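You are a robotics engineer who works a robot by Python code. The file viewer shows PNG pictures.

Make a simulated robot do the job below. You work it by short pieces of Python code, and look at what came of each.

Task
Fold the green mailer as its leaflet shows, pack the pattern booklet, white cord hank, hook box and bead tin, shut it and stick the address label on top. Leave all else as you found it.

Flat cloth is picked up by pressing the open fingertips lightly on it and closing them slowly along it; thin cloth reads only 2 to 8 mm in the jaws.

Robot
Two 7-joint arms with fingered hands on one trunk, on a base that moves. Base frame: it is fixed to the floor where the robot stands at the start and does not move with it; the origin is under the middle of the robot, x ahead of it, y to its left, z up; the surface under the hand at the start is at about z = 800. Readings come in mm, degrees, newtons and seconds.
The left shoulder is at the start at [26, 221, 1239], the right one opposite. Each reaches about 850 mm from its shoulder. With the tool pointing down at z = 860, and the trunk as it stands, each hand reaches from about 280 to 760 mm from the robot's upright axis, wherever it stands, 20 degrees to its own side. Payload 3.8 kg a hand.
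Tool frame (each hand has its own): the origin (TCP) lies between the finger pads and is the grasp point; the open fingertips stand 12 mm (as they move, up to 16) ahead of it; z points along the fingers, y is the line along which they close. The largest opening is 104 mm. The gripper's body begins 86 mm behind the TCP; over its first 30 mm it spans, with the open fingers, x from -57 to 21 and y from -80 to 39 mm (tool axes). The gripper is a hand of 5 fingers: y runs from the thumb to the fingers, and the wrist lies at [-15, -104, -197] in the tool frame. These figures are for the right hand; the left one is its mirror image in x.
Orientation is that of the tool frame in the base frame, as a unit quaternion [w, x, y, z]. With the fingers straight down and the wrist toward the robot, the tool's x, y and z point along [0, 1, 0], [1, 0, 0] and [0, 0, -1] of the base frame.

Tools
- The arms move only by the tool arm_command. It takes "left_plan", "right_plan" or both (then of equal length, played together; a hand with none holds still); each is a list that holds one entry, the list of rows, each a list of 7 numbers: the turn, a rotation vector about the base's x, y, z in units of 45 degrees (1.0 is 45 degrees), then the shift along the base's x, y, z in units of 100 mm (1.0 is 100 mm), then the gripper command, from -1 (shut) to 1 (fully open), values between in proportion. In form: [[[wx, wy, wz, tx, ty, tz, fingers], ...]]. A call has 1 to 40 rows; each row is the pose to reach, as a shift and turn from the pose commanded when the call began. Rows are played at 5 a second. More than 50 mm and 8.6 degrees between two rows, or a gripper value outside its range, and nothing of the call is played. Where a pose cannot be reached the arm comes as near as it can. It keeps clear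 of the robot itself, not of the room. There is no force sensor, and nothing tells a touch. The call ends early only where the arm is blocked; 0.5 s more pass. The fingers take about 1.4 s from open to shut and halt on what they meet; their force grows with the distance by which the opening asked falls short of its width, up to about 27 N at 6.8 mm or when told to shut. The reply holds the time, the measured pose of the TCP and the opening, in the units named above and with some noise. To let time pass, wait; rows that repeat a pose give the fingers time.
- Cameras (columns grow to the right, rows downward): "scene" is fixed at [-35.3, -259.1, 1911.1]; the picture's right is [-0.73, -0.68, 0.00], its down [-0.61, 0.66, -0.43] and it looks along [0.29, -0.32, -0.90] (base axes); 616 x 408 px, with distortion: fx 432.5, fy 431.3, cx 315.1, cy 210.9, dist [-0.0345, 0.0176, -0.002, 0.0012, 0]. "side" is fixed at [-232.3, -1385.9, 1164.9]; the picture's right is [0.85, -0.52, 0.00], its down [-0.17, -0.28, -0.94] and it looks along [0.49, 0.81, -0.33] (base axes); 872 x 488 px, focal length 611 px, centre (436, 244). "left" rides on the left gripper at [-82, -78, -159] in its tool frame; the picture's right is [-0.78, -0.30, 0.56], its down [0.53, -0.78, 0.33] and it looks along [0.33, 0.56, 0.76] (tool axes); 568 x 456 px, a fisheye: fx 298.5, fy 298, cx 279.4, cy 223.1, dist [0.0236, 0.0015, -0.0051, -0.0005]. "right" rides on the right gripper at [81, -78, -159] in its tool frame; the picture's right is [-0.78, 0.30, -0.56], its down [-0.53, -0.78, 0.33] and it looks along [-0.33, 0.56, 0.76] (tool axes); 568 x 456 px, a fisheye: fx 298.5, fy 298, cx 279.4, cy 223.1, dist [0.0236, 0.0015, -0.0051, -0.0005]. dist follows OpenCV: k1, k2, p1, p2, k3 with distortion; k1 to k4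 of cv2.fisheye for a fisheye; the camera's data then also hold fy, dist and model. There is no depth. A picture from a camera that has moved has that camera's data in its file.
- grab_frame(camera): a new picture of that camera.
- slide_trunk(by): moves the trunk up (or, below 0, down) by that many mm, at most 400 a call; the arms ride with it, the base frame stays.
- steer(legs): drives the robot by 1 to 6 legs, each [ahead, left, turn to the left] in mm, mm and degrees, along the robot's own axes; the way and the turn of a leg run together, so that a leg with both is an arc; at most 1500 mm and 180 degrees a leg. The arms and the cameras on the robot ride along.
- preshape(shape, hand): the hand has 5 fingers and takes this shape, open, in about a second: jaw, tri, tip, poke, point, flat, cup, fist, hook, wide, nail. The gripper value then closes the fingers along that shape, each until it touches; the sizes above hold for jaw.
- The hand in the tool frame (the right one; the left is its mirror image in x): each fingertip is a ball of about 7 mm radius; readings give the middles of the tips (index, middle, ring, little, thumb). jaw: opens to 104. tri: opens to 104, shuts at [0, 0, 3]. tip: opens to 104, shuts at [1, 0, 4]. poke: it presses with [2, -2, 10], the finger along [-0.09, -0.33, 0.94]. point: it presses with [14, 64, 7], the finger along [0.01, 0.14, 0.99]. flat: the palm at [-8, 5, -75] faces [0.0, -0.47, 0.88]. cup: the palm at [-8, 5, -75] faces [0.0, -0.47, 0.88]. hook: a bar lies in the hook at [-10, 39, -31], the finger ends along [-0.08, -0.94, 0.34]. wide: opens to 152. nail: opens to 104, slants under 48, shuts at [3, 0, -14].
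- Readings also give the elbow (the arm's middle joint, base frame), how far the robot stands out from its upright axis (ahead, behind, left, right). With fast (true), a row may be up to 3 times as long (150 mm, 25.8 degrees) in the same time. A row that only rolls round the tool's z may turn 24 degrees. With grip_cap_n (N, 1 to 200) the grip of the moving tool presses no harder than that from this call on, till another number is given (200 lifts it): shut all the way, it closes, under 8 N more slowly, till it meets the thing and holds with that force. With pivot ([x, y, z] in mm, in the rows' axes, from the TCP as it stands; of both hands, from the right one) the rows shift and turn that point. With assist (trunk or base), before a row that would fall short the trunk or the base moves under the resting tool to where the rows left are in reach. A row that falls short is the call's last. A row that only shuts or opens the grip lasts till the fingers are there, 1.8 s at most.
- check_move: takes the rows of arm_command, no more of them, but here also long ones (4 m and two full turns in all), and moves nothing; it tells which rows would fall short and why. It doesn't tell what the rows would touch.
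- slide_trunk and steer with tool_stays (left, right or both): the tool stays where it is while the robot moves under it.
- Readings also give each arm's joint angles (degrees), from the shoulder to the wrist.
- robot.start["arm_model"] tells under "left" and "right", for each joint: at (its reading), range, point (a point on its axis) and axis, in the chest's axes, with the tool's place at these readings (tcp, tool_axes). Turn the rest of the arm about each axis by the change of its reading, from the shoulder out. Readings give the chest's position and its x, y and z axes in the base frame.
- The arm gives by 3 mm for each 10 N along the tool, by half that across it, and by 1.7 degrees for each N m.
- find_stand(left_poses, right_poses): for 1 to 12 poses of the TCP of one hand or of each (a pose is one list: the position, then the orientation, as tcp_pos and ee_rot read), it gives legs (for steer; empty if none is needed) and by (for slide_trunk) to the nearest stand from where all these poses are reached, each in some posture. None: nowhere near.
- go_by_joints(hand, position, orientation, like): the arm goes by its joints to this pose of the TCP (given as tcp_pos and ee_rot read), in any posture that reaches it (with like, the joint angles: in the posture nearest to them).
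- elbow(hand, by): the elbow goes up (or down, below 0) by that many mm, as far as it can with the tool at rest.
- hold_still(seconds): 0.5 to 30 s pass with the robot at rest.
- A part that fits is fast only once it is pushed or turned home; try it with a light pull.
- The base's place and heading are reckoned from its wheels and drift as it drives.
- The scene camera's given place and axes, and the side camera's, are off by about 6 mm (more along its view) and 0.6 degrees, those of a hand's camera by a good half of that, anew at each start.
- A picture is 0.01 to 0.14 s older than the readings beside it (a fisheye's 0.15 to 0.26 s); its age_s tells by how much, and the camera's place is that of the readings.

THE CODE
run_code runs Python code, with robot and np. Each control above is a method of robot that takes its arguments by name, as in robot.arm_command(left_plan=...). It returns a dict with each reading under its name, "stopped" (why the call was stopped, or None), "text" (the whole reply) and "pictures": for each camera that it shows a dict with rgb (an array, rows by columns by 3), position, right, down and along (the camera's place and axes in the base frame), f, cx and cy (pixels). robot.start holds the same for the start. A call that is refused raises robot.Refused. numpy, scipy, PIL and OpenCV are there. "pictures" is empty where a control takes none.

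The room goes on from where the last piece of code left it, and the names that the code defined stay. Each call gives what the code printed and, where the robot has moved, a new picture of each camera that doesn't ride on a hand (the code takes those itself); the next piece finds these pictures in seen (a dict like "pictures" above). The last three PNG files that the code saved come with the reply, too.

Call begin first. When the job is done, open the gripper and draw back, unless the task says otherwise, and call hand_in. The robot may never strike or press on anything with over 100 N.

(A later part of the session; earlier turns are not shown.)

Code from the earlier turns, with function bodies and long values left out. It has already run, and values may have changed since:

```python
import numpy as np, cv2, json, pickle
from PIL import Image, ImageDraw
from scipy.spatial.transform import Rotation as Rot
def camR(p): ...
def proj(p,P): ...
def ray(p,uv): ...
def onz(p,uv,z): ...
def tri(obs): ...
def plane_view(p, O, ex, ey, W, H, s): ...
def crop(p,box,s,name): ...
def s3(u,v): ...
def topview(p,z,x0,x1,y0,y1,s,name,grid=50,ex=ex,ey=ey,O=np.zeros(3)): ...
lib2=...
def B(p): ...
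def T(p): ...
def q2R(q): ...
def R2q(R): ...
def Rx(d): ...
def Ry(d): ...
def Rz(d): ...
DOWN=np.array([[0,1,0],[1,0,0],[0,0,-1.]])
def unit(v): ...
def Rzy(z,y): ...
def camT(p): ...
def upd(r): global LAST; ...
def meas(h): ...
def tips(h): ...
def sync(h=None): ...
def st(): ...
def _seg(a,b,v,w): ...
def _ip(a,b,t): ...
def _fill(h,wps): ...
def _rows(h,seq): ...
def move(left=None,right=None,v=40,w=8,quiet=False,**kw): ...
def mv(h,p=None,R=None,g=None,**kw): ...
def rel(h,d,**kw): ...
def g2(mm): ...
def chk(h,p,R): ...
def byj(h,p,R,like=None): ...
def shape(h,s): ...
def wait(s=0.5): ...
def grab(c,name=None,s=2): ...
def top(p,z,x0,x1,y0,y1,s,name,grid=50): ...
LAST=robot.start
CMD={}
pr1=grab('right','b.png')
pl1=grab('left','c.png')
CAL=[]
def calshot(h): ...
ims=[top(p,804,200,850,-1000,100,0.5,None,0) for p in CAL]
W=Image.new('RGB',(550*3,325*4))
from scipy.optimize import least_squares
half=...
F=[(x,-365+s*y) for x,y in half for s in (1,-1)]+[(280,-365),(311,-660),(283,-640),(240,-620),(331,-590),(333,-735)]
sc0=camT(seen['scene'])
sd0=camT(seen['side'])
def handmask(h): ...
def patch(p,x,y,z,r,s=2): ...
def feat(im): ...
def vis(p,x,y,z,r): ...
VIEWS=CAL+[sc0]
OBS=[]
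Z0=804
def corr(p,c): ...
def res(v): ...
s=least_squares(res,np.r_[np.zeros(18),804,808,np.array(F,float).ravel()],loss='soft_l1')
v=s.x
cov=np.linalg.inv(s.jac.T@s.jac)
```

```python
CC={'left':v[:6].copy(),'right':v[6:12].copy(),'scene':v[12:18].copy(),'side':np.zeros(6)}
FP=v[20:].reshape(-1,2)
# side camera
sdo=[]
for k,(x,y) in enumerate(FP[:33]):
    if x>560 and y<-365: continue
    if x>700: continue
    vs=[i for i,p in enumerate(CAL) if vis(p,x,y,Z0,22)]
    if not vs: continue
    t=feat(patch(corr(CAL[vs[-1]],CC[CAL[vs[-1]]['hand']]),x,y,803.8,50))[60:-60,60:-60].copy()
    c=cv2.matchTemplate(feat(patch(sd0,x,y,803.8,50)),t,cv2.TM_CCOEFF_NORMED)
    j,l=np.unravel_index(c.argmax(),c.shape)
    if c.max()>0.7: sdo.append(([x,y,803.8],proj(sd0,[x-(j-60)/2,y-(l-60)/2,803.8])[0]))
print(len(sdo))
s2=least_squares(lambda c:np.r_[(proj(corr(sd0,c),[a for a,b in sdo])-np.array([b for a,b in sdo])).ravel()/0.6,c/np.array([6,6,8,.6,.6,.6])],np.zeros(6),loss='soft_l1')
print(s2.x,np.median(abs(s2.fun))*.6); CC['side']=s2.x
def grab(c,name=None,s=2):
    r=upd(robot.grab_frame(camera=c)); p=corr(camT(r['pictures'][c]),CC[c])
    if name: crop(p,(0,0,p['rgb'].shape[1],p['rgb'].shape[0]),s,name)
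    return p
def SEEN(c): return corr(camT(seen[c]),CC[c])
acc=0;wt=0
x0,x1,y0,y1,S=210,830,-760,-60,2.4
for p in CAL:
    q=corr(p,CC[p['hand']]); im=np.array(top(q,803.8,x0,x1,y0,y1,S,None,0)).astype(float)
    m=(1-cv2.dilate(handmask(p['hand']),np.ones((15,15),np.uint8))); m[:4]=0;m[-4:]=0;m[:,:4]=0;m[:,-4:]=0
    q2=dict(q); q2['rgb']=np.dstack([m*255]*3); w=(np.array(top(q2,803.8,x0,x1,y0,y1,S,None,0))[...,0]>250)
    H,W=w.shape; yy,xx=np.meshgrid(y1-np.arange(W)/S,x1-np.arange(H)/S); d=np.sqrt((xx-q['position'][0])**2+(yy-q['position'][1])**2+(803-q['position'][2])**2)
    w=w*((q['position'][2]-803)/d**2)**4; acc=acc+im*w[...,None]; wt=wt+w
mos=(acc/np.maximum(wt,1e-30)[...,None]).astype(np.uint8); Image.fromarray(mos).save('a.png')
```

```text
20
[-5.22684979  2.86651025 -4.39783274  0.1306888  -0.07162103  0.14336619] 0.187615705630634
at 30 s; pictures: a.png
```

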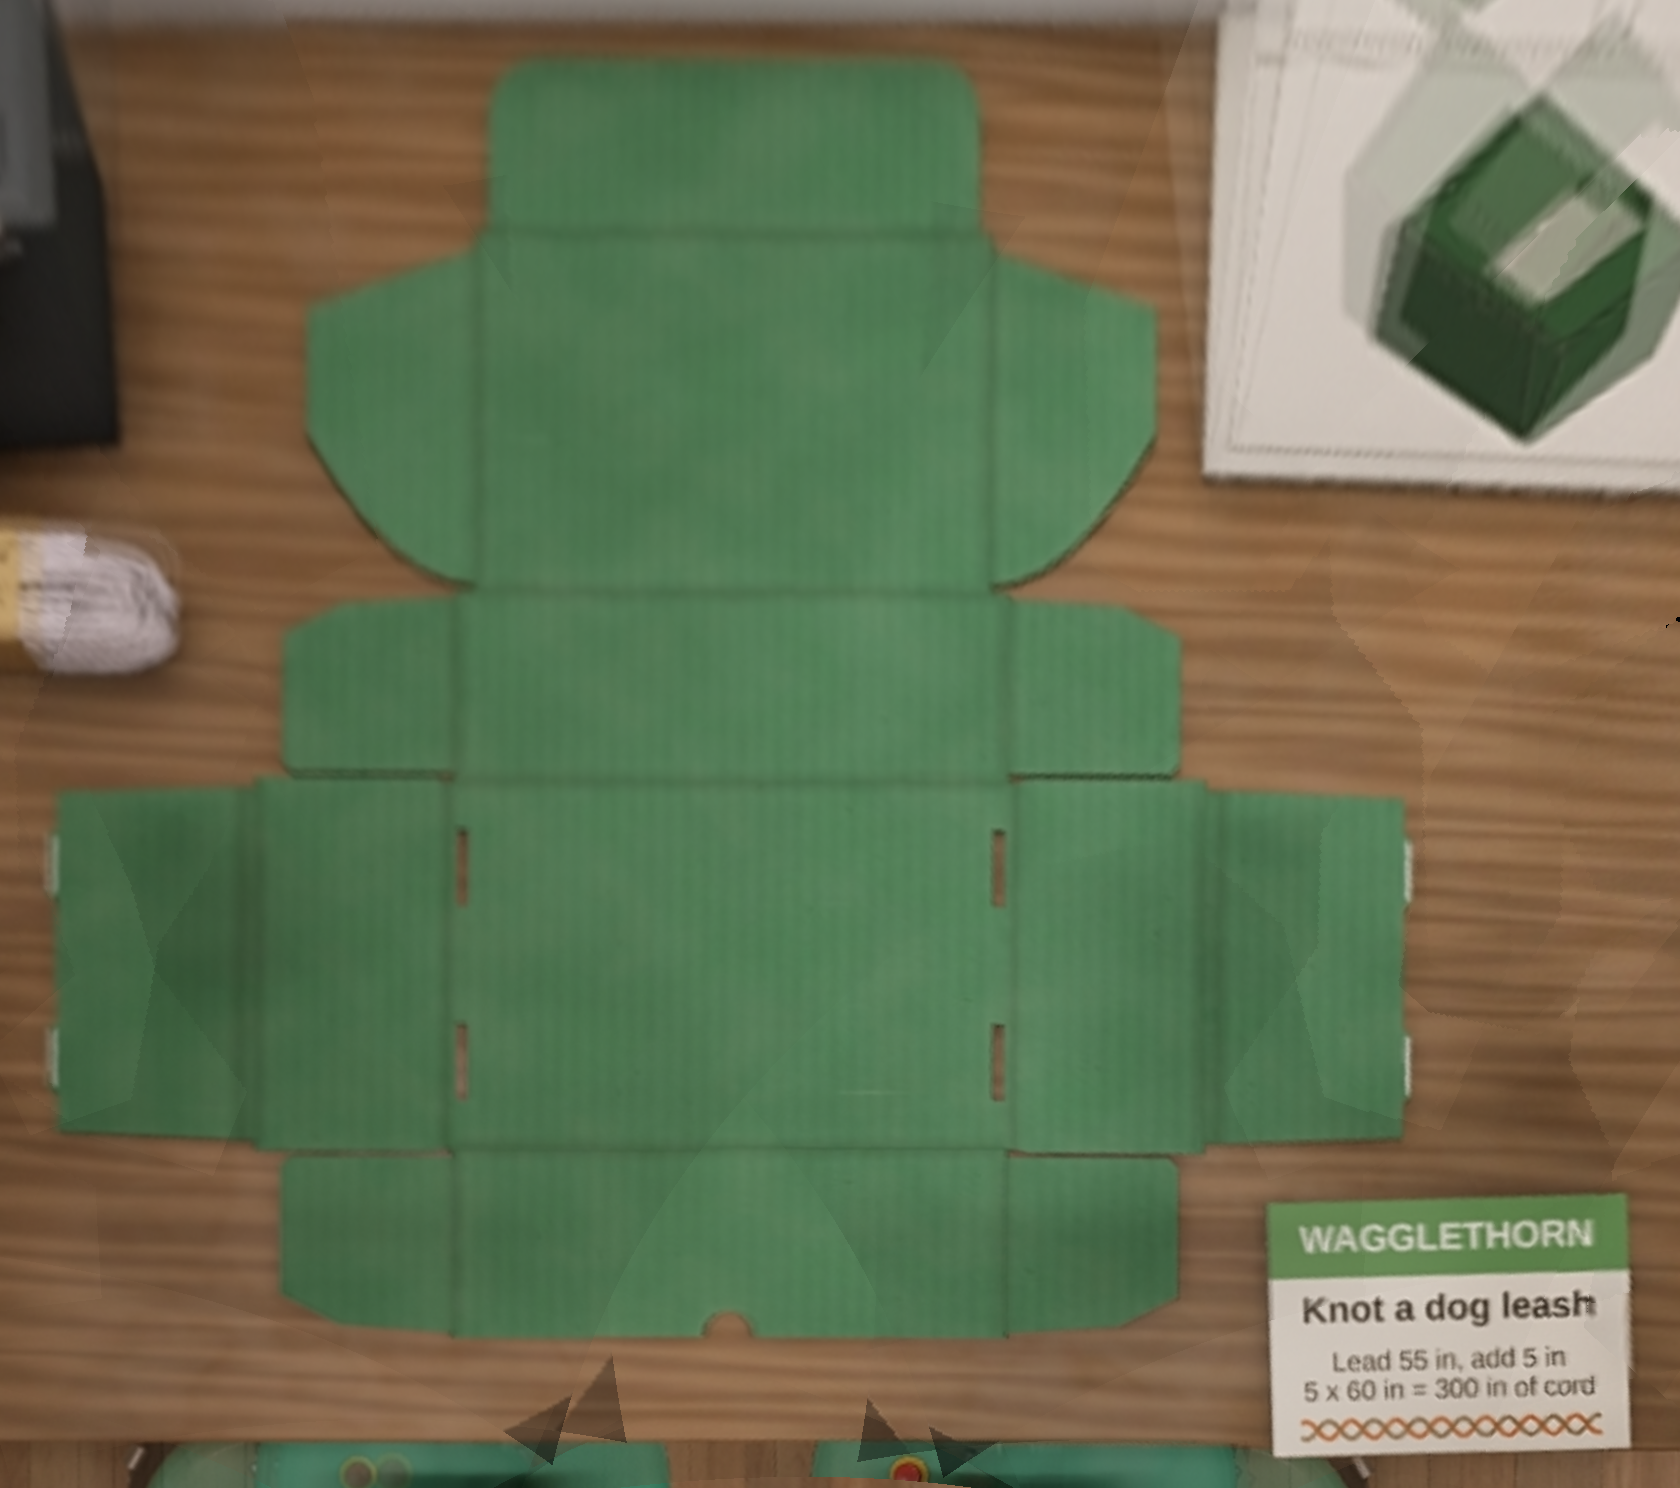

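```python
def toolview(p,h,x=0,S=2.5,y0=-140,y1=130,z0=-160,z1=30,label=''):
    P,R=meas(h)
    im=Image.fromarray(plane_view(p,P+R@[x,y0,z0],R[:,1],R[:,2],int((y1-y0)*S),int((z1-z0)*S),S)); d=ImageDraw.Draw(im)
    for y in range(int(np.ceil(y0/20))*20,y1,20):
        d.text(((y-y0)*S,0),str(y),fill=(255,255,0))
        for z in range(int(np.ceil(z0/20))*20,z1,20):
            u,v=(y-y0)*S,(z-z0)*S; d.ellipse([u-1,v-1,u+1,v+1],fill=(255,0,0))
    for z in range(int(np.ceil(z0/20))*20,z1,20): d.text((0,(z-z0)*S),str(z),fill=(255,255,0))
    for t in LAST[h+'_fingertips']:
        u,v=(t[1]-y0)*S,(t[2]-z0)*S; d.ellipse([u-2,v-2,u+2,v+2],fill=(0,255,255))
    d.text((30,15),label,fill=(255,255,255)); return im
def sheet(ims,nc,name):
    w=max(i.width for i in ims); h=max(i.height for i in ims); W=Image.new('RGB',(w*nc,h*((len(ims)+nc-1)//nc)))
    for i,im in enumerate(ims): W.paste(im,(w*(i%nc),h*(i//nc)))
    W.save(name)
def grip(h,g,**kw): return move(**{h:[(None,None,g),(None,None,g)]},quiet=True,**kw)
Ph=np.array([370,-880,1010.]); xv=unit(Ph+[0,0,50]-sd0['position']); yv=unit(np.cross([0,0,-1],xv)); Rv=np.stack([xv,yv,np.cross(xv,yv)],1)
move(right=[([400,-700,1020],DOWN),(Ph,Rv)],left=[([400,-130,1000],DOWN)])
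ims=[];ims2=[]
for sname,g in [('jaw',1),('jaw',-1),('nail',g2(30)),('nail',-1),('point',1),('poke',1),('flat',1),('hook',1),('tip',-1)]:
    if LAST['right_shape']!=sname: shape('right',sname)
    if g!=1: grip('right',g)
    wait(); ims.append(toolview(grab('side'),'right',label=f'{sname} {g:.1f}',S=2.2)); print(sname,g,LAST['right_finger_gap'],LAST['right_fingertips'])
    ims2.append(Image.fromarray(grab('right')['rgb']).crop((200,130,450,400)).resize((500,540),Image.LANCZOS))
sheet(ims,3,'a.png'); sheet(ims2,3,'b.png')
```

```text
left p [ 401.1 -128.3  997.9] err [ 1.1  1.7 -2.1] ang 0.3 gap 103.7 jaw q [16, 42, -8, 129, 33, -92, 30] elb [  56.   36. 1030.]
right p [ 371.2 -879.  1008.8] err [ 1.2  1.  -1.2] ang 0.2 gap 103.9 jaw q [-16, 64, 28, 116, 44, -78, 25] elb [ -37. -866. 1121.]
jaw 1 103.9 [[5.8, 58.0, 2.9], [-11.2, 58.7, 3.8], [-28.2, 59.1, 0.7], [-43.1, 57.0, -19.3], [0.2, -58.5, 2.1]]
jaw -1 0.1 [[6.7, 3.1, 3.8], [-10.3, 2.4, 3.3], [-27.7, 4.1, 0.5], [-43.1, 5.3, -12.0], [0.2, -0.4, -0.4]]
nail -0.42307692307692313 29.7 [[2.0, 21.7, -13.5], [-8.7, -3.9, -47.6], [-25.2, -7.2, -55.2], [-36.2, -8.4, -62.1], [2.6, -23.1, -15.1]]
nail -1 0.0 [[5.4, 3.4, -14.1], [-7.6, -3.7, -53.0], [-24.9, -6.7, -59.4], [-36.3, -7.1, -67.2], [1.9, -6.3, -15.0]]
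point 1 95.9 [[14.3, 62.7, -0.1], [-9.6, -6.4, -57.3], [-25.7, -8.9, -63.2], [-36.5, -9.7, -65.6], [17.1, 30.5, -27.6]]
poke 1 0.0 [[1.5, 0.5, 3.4], [-9.0, -3.4, -46.8], [-25.6, -6.8, -54.2], [-36.9, -9.4, -62.3], [7.3, -3.4, -41.5]]
flat 1 0.0 [[11.3, 93.1, -19.8], [-10.9, 106.9, -19.5], [-32.5, 96.7, -24.1], [-54.7, 73.7, -34.0], [39.9, 57.0, -47.4]]
hook 1 40.1 [[7.9, 32.8, -16.5], [-9.9, 36.7, -10.6], [-27.8, 31.8, -15.3], [-47.0, 20.8, -29.7], [50.5, 48.1, -41.3]]
tip -1 0.2 [[0.8, 7.3, 5.1], [-8.7, -4.0, -47.3], [-24.3, -6.9, -55.2], [-35.7, -8.1, -62.7], [-0.4, -7.1, 3.0]]
at 59 s; pictures: scene, side, a.png, b.png
```

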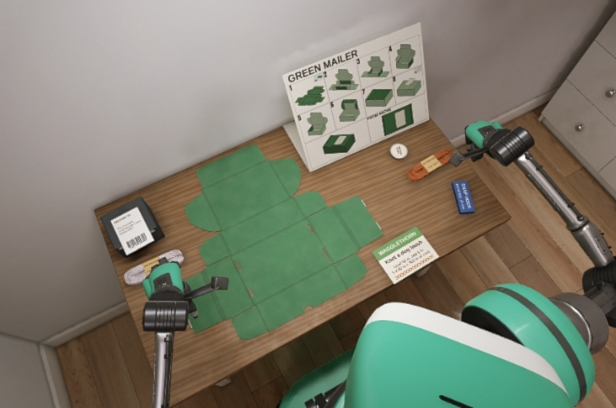

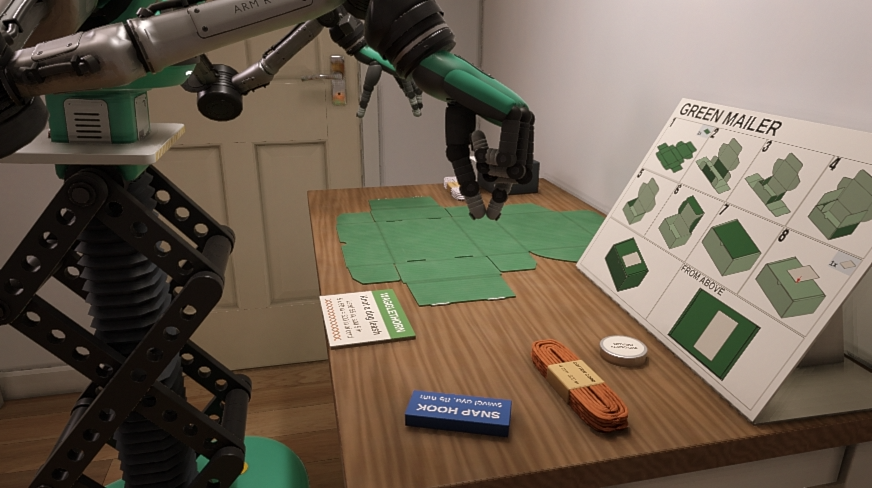

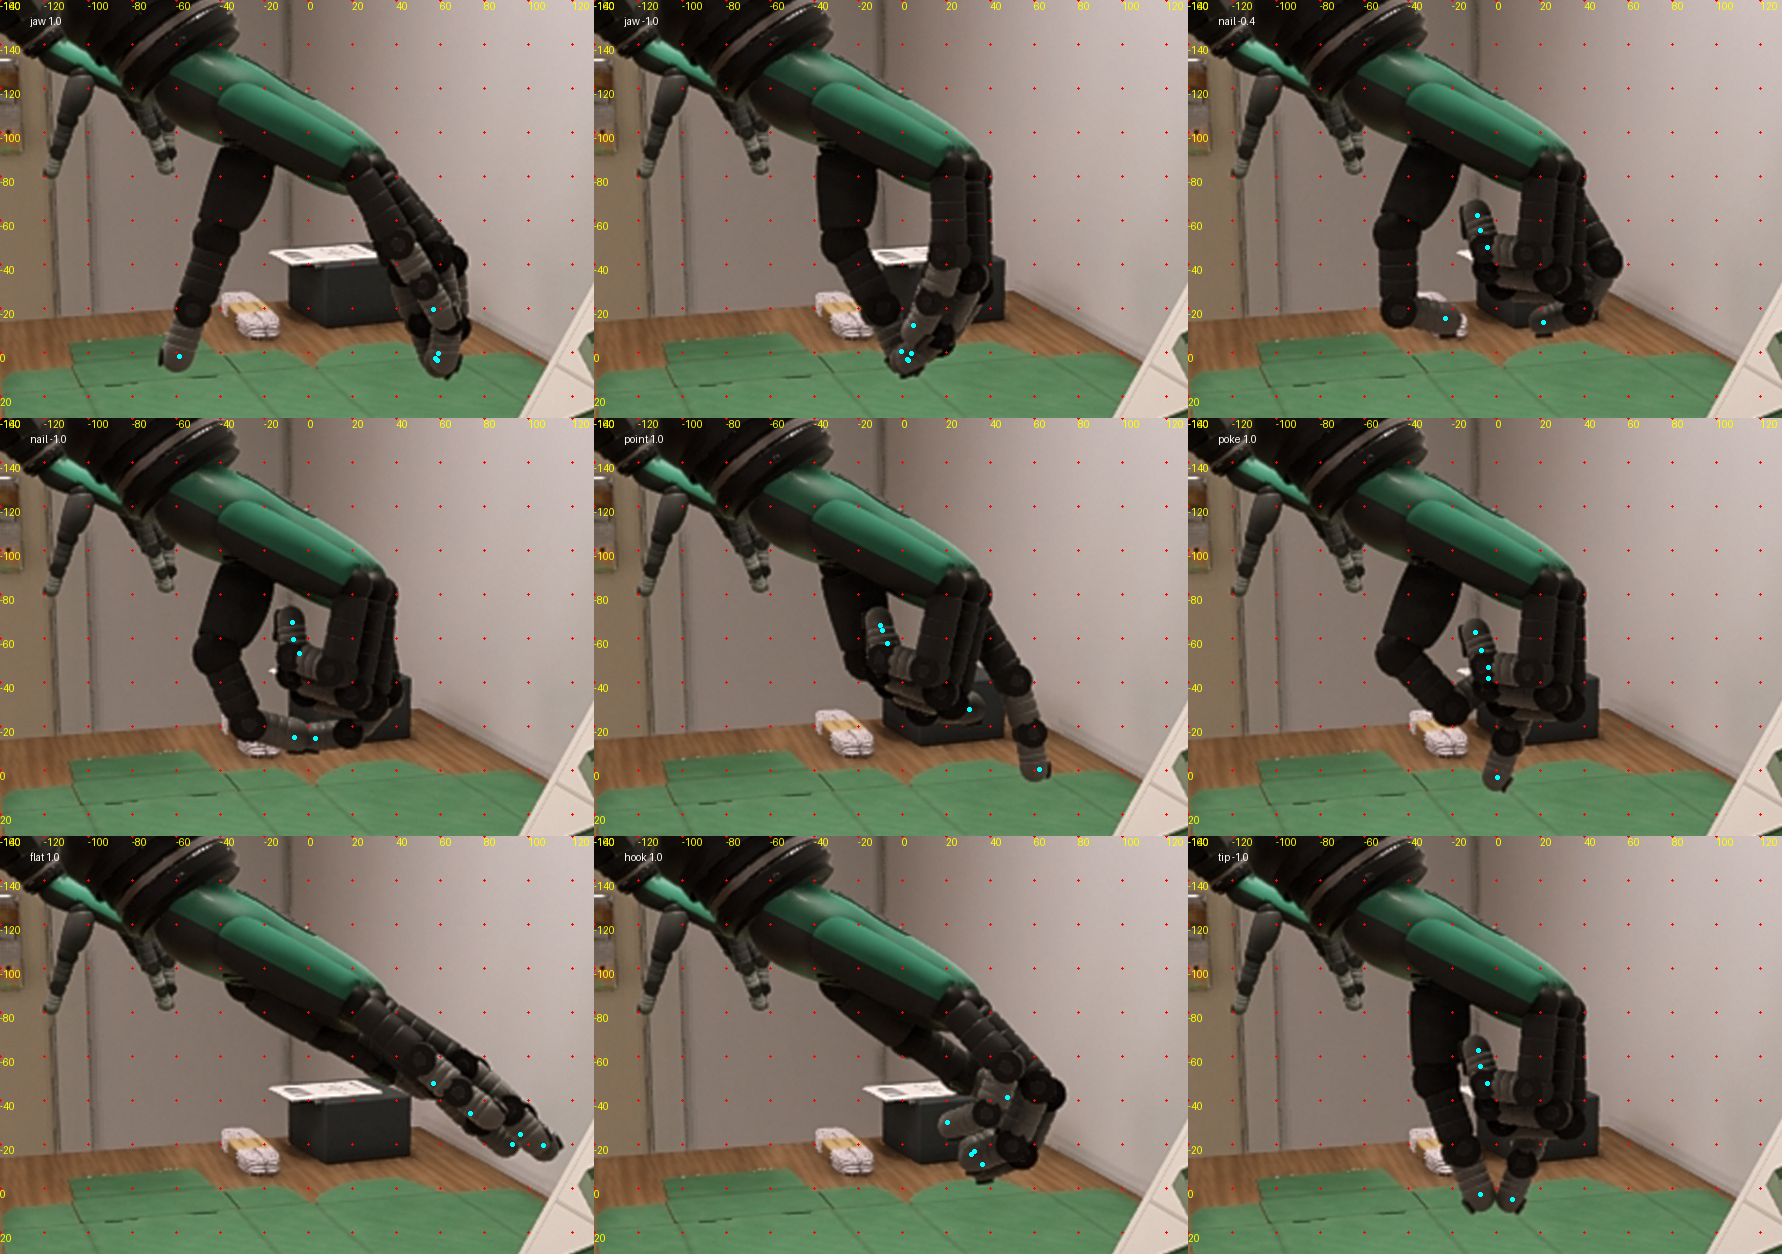

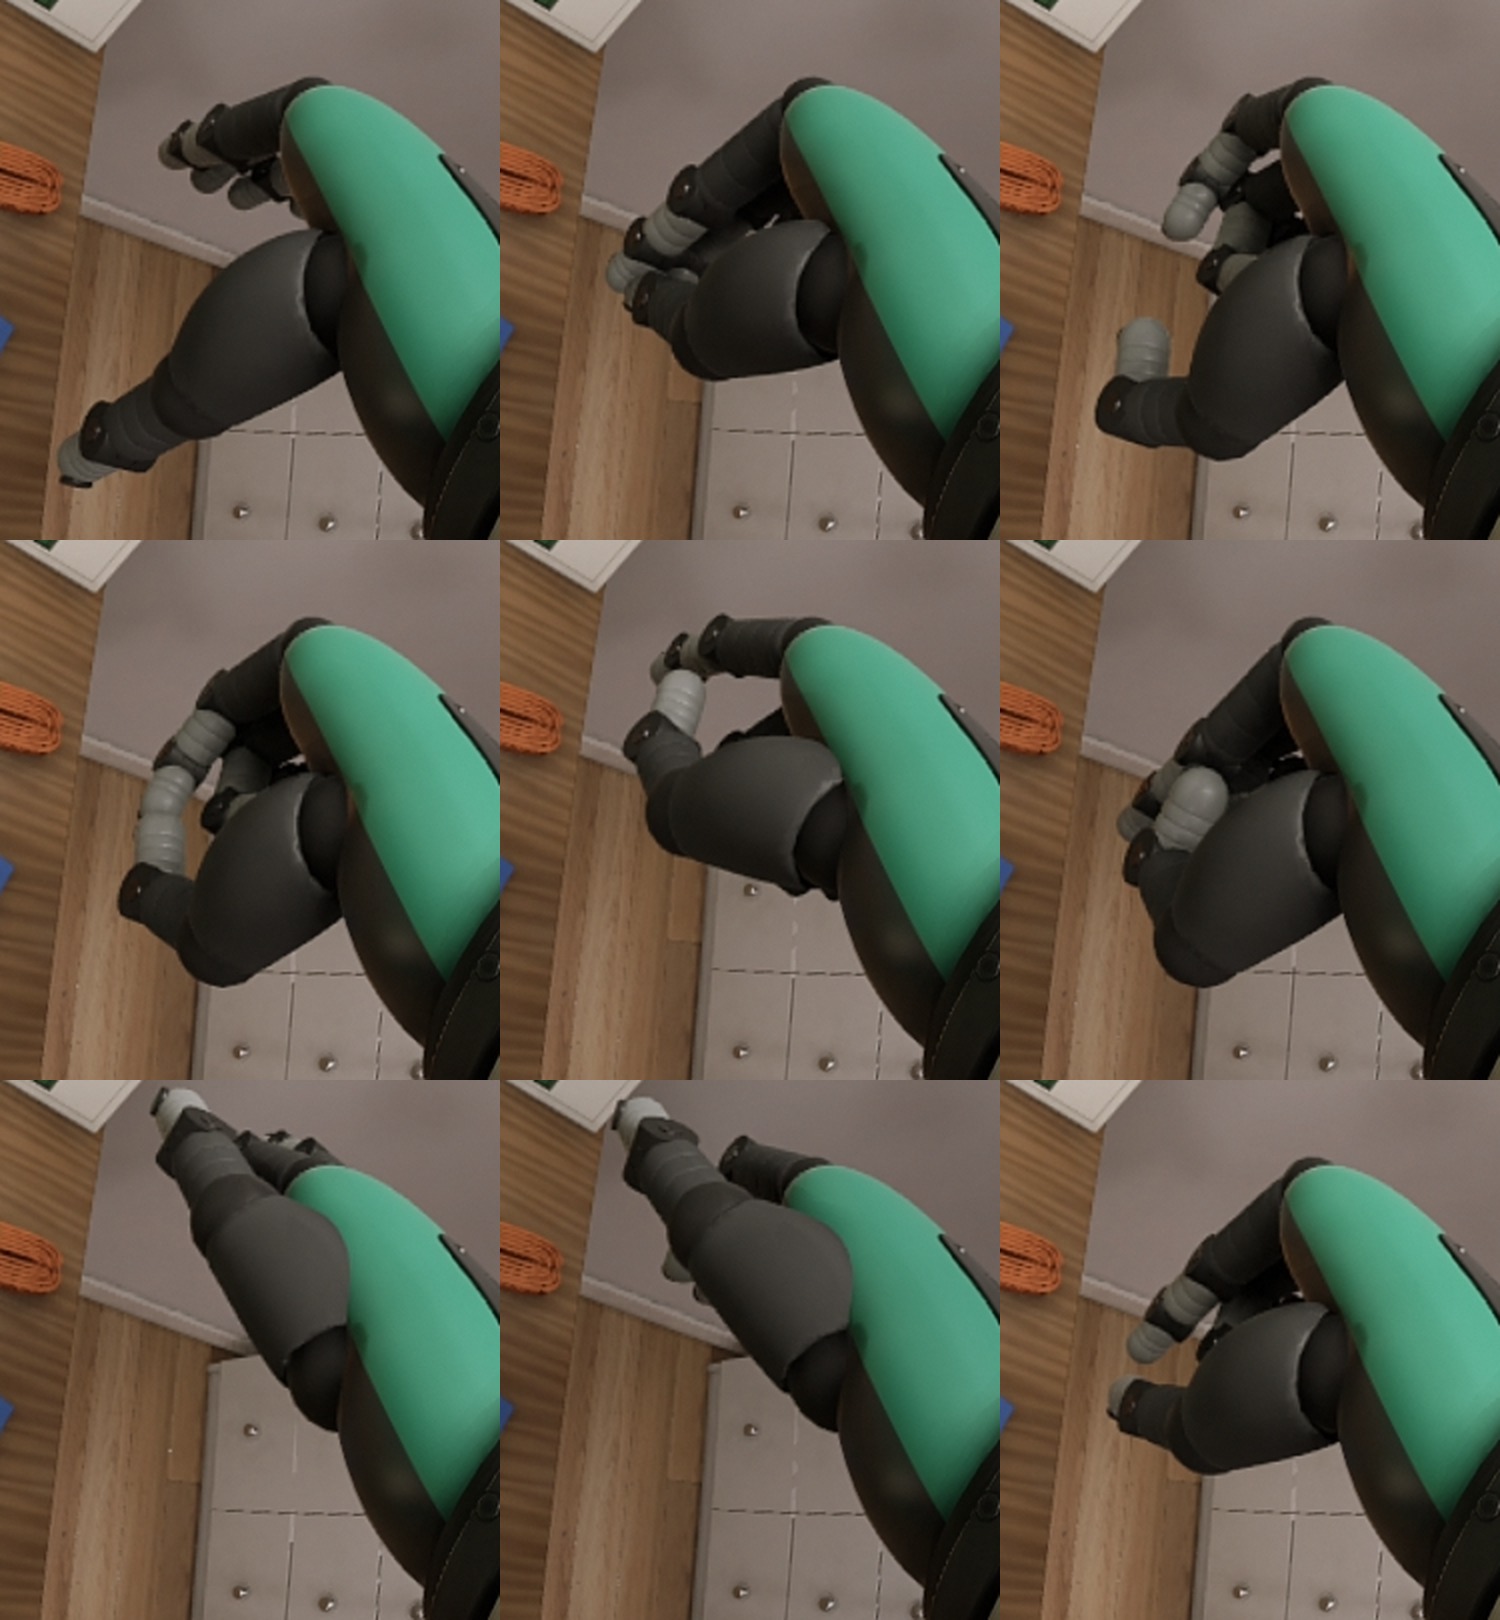

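```python
shape('right','nail')
move(right=[([330,-700,1000],DOWN,g2(42)),([260,-560,930],DOWN)])
RH=Rz(-80)@DOWN
print(chk('left',[450,-320,815],RH))
move(left=[([450,-320,900],RH),([450,-320,835],RH)])
sync('left')
for z in [822,819,817,816,815,814,813]:
    mv('left',[450,-320,z],RH,quiet=True); print(z,meas('left')[0].round(1),tips('left')[:,2].round(1),LAST['left_fingertips'][1],LAST['left_fingertips'][4])
```

```text
NOTE None ['right hand out of reach, approached as far as the arm can: row 7 (row 7: joint 4 at its end (1 is at the shoulder); short by 18.0 mm and 0.0 degrees)']
left p [ 401.2 -128.4  998. ] err [ 1.2  1.6 -2. ] ang 0.3 gap 103.7 jaw q [16, 41, -8, 129, 32, -93, 29] elb [  59.   34. 1030.]
right p [ 311.3 -657.7  980.2] err [ 51.3 -97.7  50.2] ang 0.2 gap 42.5 nail q [-21, 57, 17, 144, 42, -78, 36] elb [ -62. -847. 1088.]
every row is in reach
left fingertips at the last pose, as now bent (base frame): [[315.0, -500.0, 812.0], [332.0, -503.0, 811.0], [348.0, -507.0, 815.0], [364.0, -506.0, 834.0], [337.0, -385.0, 813.0]]
left p [ 452.  -319.6  834.8] err [ 2.   0.4 -0.2] ang 0.2 gap 103.7 jaw q [37, 21, -37, 79, 64, -73, -53] elb [ 155.  -66. 1019.]
right p [ 311.7 -658.   979.7] err [ 51.7 -98.   49.7] ang 0.3 gap 42.0 nail q [-21, 57, 17, 144, 42, -78, 36] elb [ -61. -846. 1091.]
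822 [ 450.6 -320.2  822.2] [819.2 818.  823.4 841.4 820.4] [11.3, 58.7, 4.4] [-0.1, -58.8, 1.5]
819 [ 448.6 -320.6  819.6] [816.6 815.4 820.8 838.8 817.8] [11.3, 58.7, 4.4] [-0.1, -58.8, 1.5]
817 [ 449.2 -319.5  817.3] [814.3 813.1 818.5 836.5 815.5] [11.3, 58.7, 4.4] [-0.1, -58.8, 1.5]
816 [ 448.2 -320.4  815.3] [812.3 811.1 816.5 834.5 813.5] [11.3, 58.7, 4.4] [-0.1, -58.8, 1.5]
815 [ 448.2 -320.4  814.9] [811.9 810.7 816.1 834.1 813.1] [11.3, 58.7, 4.4] [-0.1, -58.8, 1.5]
814 [ 449.2 -319.8  814.4] [811.4 810.2 815.6 833.6 812.6] [11.3, 58.7, 4.4] [-0.1, -58.8, 1.5]
813 [ 449.8 -320.1  813.9] [810.9 809.7 815.1 833.1 812.1] [11.3, 58.7, 4.4] [-0.1, -58.8, 1.5]
at 69 s; pictures: scene, side
```

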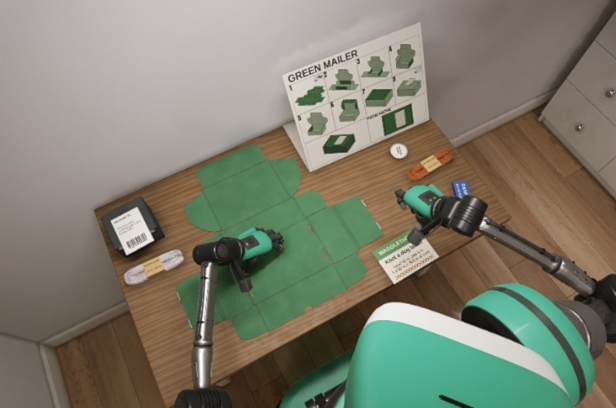

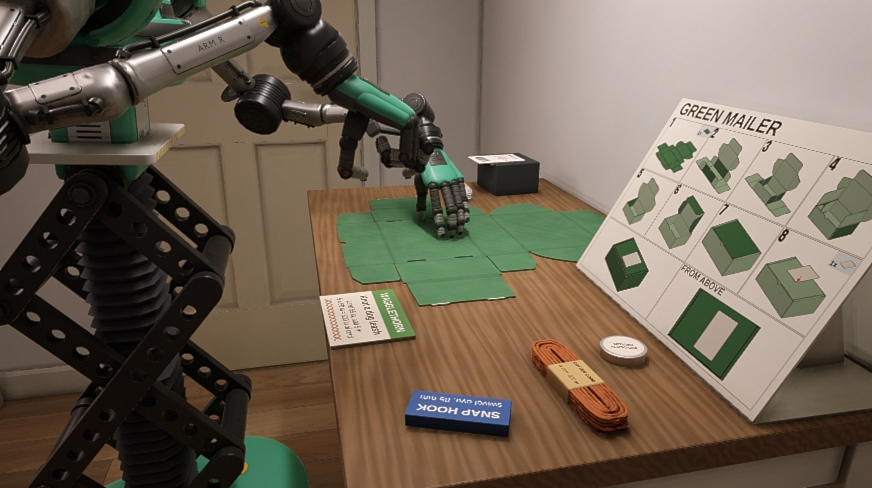

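```python
src=lib2.split('def move(')[1].split('def mv(')[0].join(['def move(','']).replace("'chest ','at '","'chest ','at ','left joints allow','right joints allow'").replace("if r['stopped']:\n            for h","if r['stopped'] or 'out of reach' in r['text']:\n            for h")
exec(src); sync('right')
def avg(h,n=3):
    P=[]
    for i in range(n): wait(); P.append(meas(h)[0])
    return np.mean(P,0)
for z in [812,811,810]:
    mv('left',[450,-320,z],RH,quiet=True); print(z,meas('left')[0].round(1),tips('left')[:,2].round(1),LAST['left_fingertips'][1],LAST['left_fingertips'][4])
st()
p=grab('left','a.png')
```

```text
812 [ 448.6 -321.9  814.5] [811.7 810.5 816.  834.  812.5] [11.3, 58.7, 4.4] [-0.1, -58.8, 1.5]
811 [ 448.7 -322.   814.3] [811.6 811.4 815.9 833.9 812.2] [11.0, 57.9, 3.5] [-0.1, -58.8, 1.5]
810 [ 447.6 -320.1  814. ] [811.6 811.  816.1 834.1 811.6] [10.9, 58.7, 3.9] [-0.1, -58.8, 1.5]
left p [ 447.6 -320.1  814. ] err [-2.4 -0.1  4. ] ang 0.9 gap 103.6 jaw q [36, 20, -37, 77, 65, -70, -56] elb [ 147.  -69. 1014.]
right p [ 311.1 -657.6  979.9] err [-0.6  0.2  0.2] ang 0.0 gap 42.0 nail q [-21, 57, 17, 144, 42, -78, 36] elb [ -61. -846. 1091.]
at 71 s; pictures: scene, side, a.png
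```

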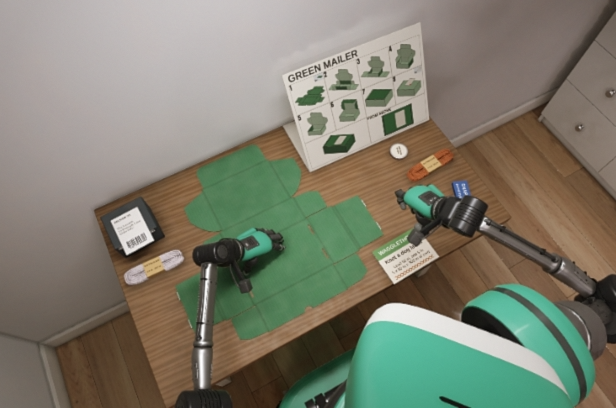

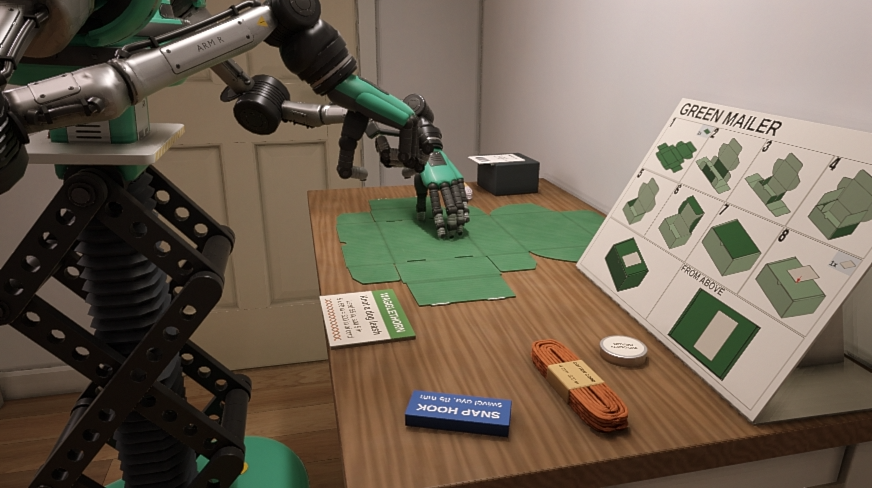

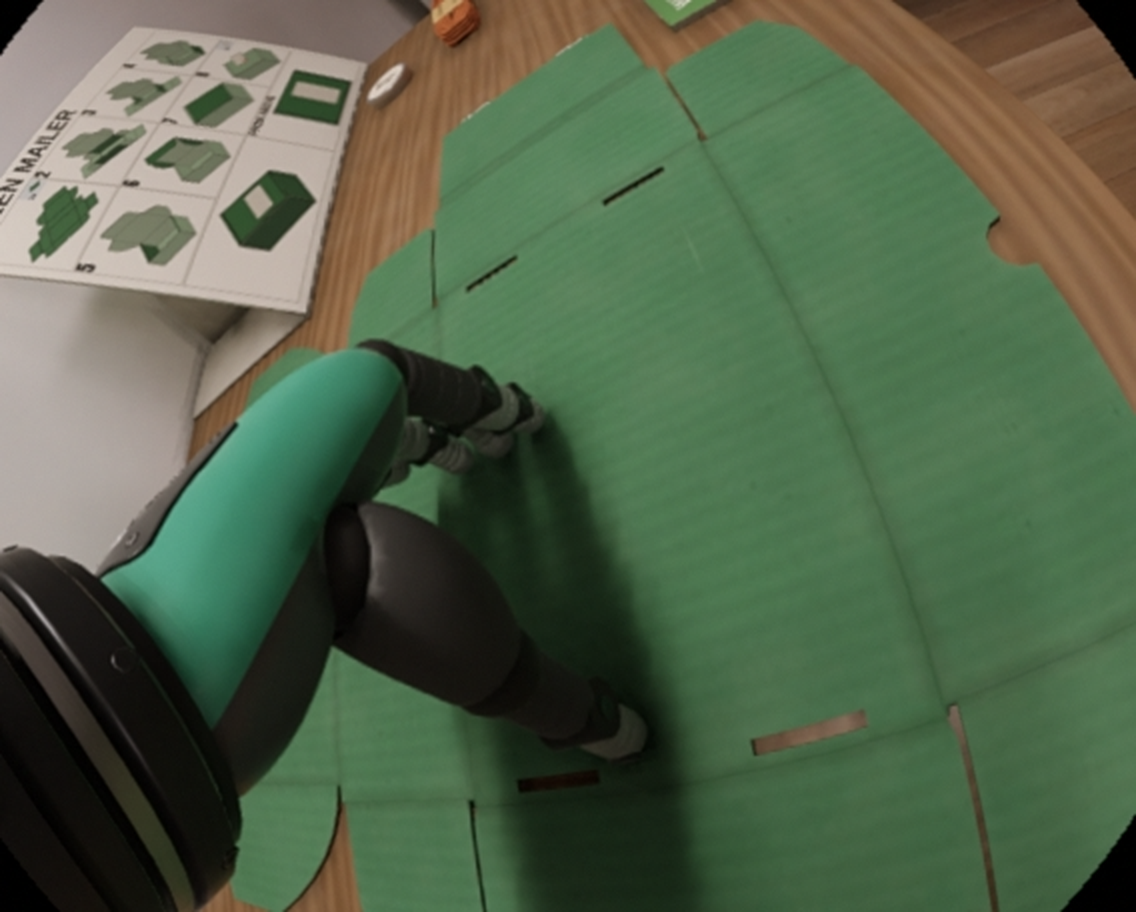

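```python
print(LAST['right_fingertips'])
def at(h,pt_tool,P,R): return np.array(P,float)-R@np.array(pt_tool,float)
th=np.array(LAST['right_fingertips'][4])
R1=Ry(-3)@DOWN
move(right=[([330,-600,900],R1),(at('right',th,[255,-450,850],R1),R1),(at('right',th,[255,-450,822],R1),R1)])
print(tips('right').round(1))
p=grab('right','a.png'); q=grab('side'); crop(q,(290,170,490,300),6,'b.png')
```

```text
[[1.9, 28.0, -13.7], [-8.9, -4.2, -46.7], [-25.4, -6.6, -54.8], [-36.8, -7.9, -62.6], [0.9, -29.4, -15.0]]
left p [ 447.5 -319.9  814.1] err [-2.5  0.1  4.1] ang 1.0 gap 103.6 jaw q [35, 20, -37, 77, 65, -70, -56] elb [ 147.  -69. 1014.]
right p [ 281.5 -452.6  809.2] err [-3.6 -1.7  0.6] ang 0.5 gap 42.0 nail q [-4, 29, -44, 127, -17, -75, 53] elb [ -39. -722.  973.]
[[ 308.9 -450.6  824.1]
 [ 275.2 -461.3  855.7]
 [ 272.4 -477.8  863.7]
 [ 270.8 -489.   869.6]
 [ 251.5 -451.6  822.9]]
at 73 s; pictures: scene, side, a.png, b.png
```

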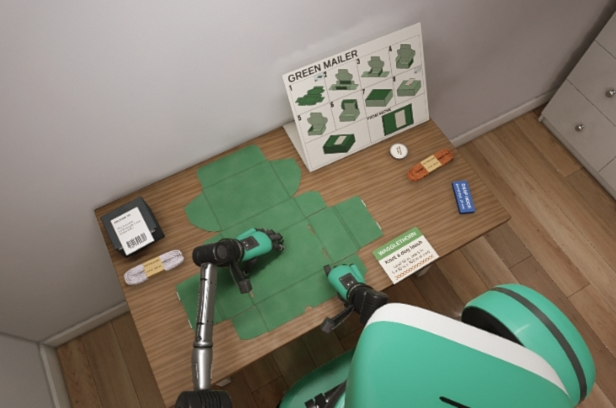

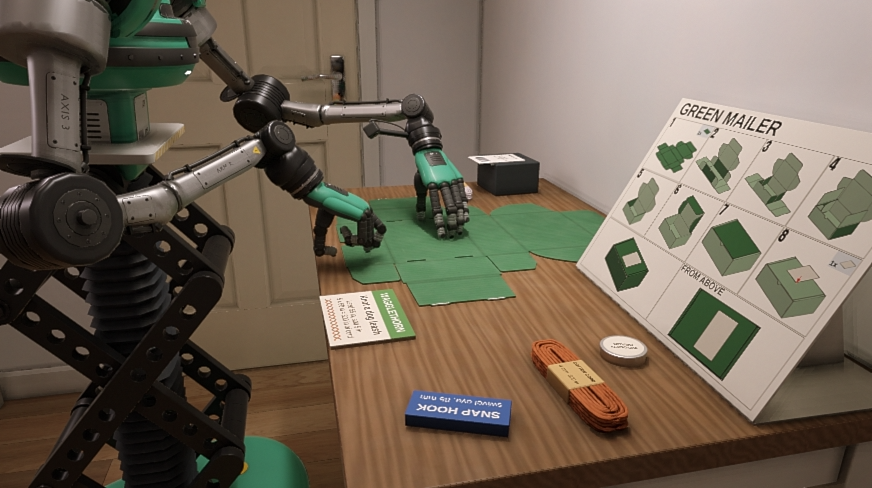

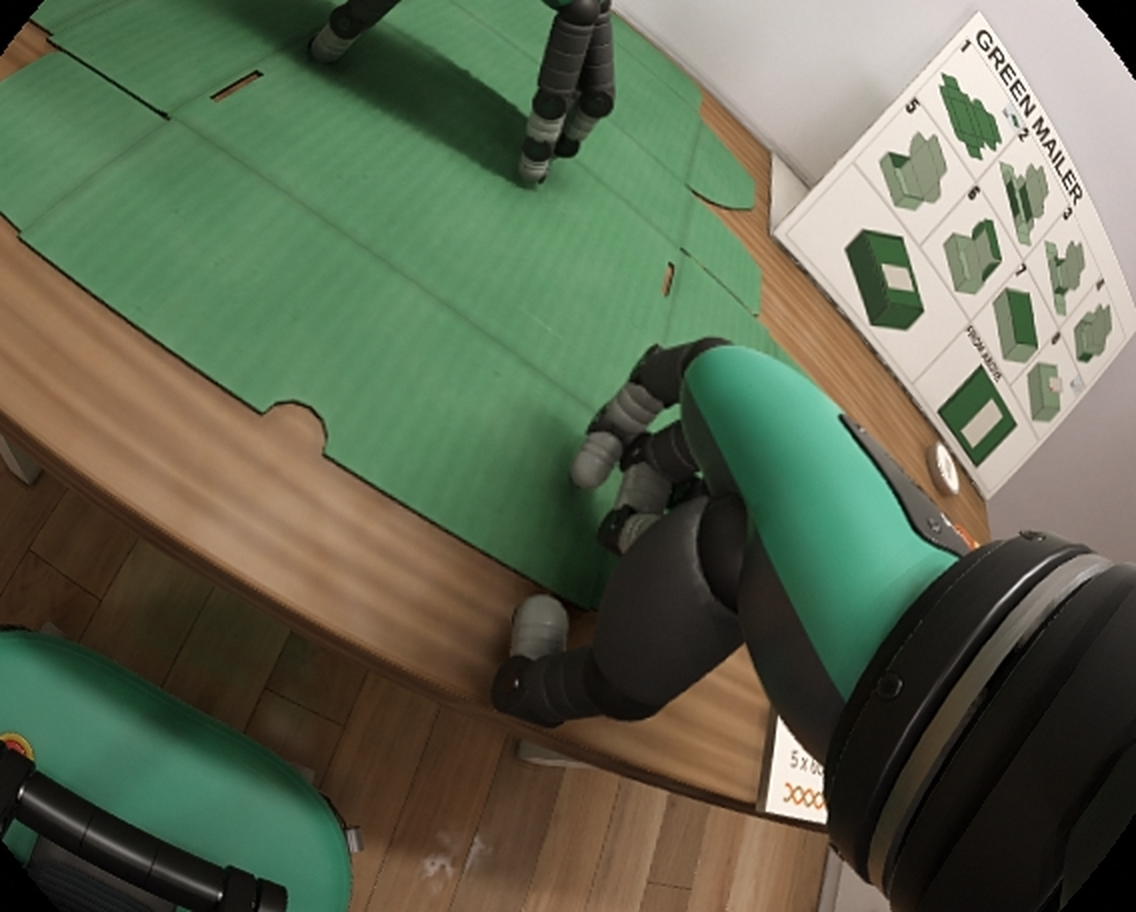

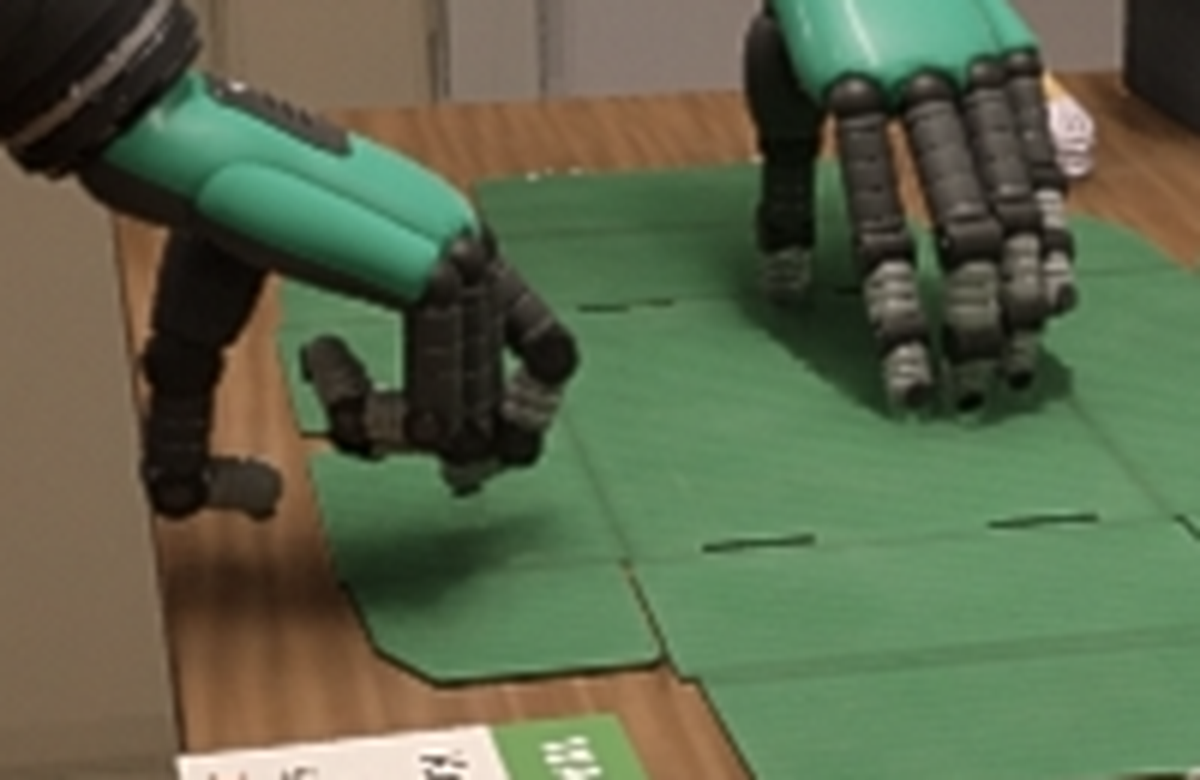

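```python
sync('right'); R1=Ry(-6.5)@DOWN
for z in [816,812,810,809,808,807,806]:
    mv('right',at('right',th,[260,-450,z],R1),R1,quiet=True); print(z,tips('right')[[0,4]].round(1).tolist(),(meas('right')[0]-CMD['right'][0]).round(1),LAST['right_fingertips'][0],LAST['right_fingertips'][4])
q=grab('side'); crop(q,(300,215,400,285),10,'b.png')
```

```text
816 [[318.8, -447.2, 818.6], [261.7, -448.1, 813.3]] [ 1.7  1.8 -2.6] [1.9, 28.0, -13.7] [0.9, -29.4, -15.0]
812 [[319.4, -448.6, 816.9], [262.2, -449.5, 811.6]] [ 2.2  0.4 -0.3] [1.9, 28.0, -13.7] [0.9, -29.4, -15.0]
810 [[317.6, -447.7, 814.6], [260.5, -448.6, 809.3]] [ 0.5  1.3 -0.6] [1.9, 28.0, -13.7] [0.9, -29.4, -15.0]
809 [[318.3, -447.1, 813.3], [261.1, -448.0, 808.0]] [ 1.1  2.  -0.9] [1.9, 28.0, -13.7] [0.9, -29.4, -15.0]
808 [[319.3, -447.8, 812.8], [262.2, -448.7, 807.5]] [ 2.2  1.3 -0.4] [1.9, 28.0, -13.7] [0.9, -29.4, -15.0]
807 [[319.8, -447.7, 812.8], [262.6, -448.6, 807.7]] [2.6 1.4 0.7] [1.9, 28.0, -13.7] [0.9, -29.4, -15.0]
806 [[319.5, -447.3, 812.7], [262.3, -448.3, 807.6]] [2.2 1.7 1.6] [1.9, 28.0, -13.7] [0.9, -29.4, -15.0]
at 77 s; pictures: scene, side, b.png
```

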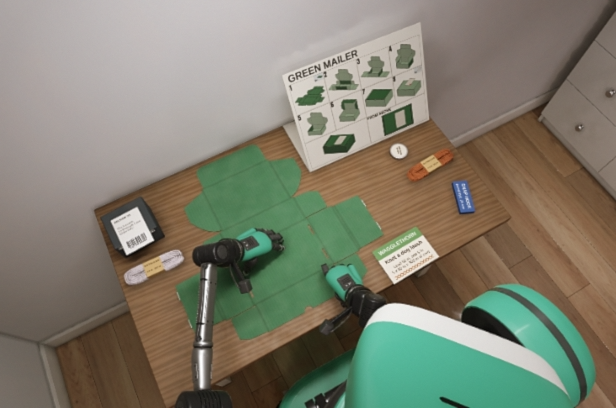

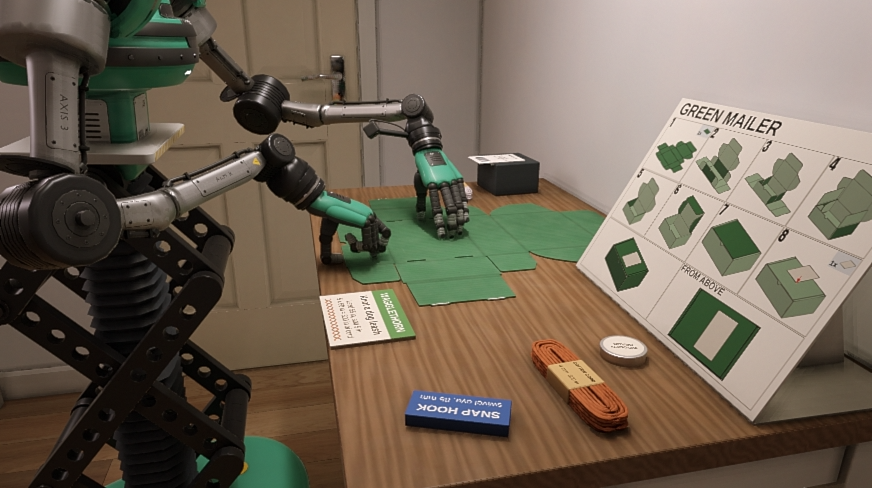

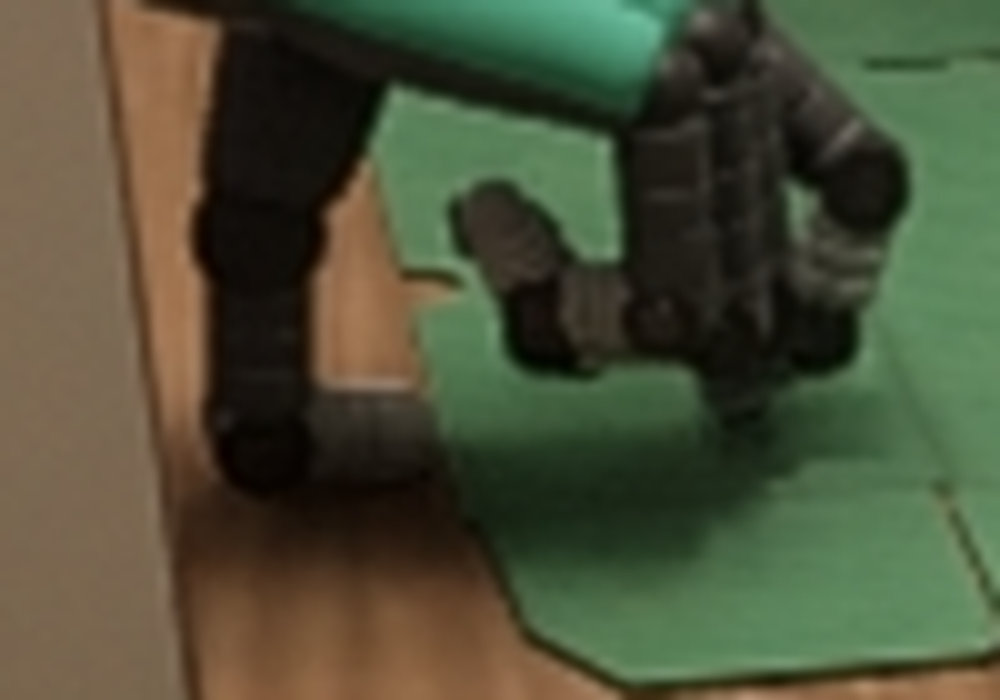

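```python
for x,z in [(262,807.5),(264,807.5),(266,807.5),(267.5,807.5),(269,807.5)]:
    mv('right',at('right',th,[x,-450,z],R1),R1,quiet=True); print(x,z,tips('right')[[0,4]].round(1).tolist(),(meas('right')[0]-CMD['right'][0]).round(1),LAST['right_fingertips'][4])
q=grab('side'); i1=crop(q,(300,215,400,285),8,'b.png')
for x,z in [(269,810),(269.5,813),(270,817)]:
    mv('right',at('right',th,[x,-450,z],R1),R1,quiet=True); print(x,z,tips('right')[[0,4]].round(1).tolist(),(meas('right')[0]-CMD['right'][0]).round(1),LAST['right_fingertips'][4])
q=grab('side'); i2=crop(q,(300,215,400,285),8,'b.png'); sheet([i1,i2],2,'b.png')
p=grab('right','a.png')
```

```text
262 807.5 [[321.1, -447.5, 813.4], [263.9, -448.4, 808.4]] [1.9 1.5 0.8] [0.9, -29.4, -15.0]
264 807.5 [[322.9, -447.0, 812.9], [264.0, -447.6, 807.4]] [1.6 2.1 0.4] [1.2, -31.1, -14.5]
266 807.5 [[322.3, -447.4, 813.4], [264.4, -447.6, 807.9]] [-1.   1.7  0.8] [1.6, -30.1, -14.6]
267.5 807.5 [[322.2, -447.6, 813.6], [264.4, -447.7, 808.6]] [-2.5  1.4  1. ] [1.8, -30.0, -15.0]
269 807.5 [[326.5, -447.2, 812.0], [270.3, -448.2, 806.4]] [ 0.3  1.8 -0.6] [0.9, -28.5, -14.3]
269 810 [[327.8, -447.5, 815.1], [270.3, -449.0, 809.1]] [ 1.5  1.5 -0. ] [0.4, -29.8, -14.1]
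269.5 813 [[326.7, -448.2, 816.4], [269.6, -448.8, 811.3]] [-0.   0.8 -1.7] [1.3, -29.3, -15.0]
270 817 [[328.9, -447.3, 822.5], [273.4, -448.5, 817.7]] [1.7 1.7 0.4] [0.6, -27.7, -15.1]
at 82 s; pictures: scene, side, b.png, a.png
```

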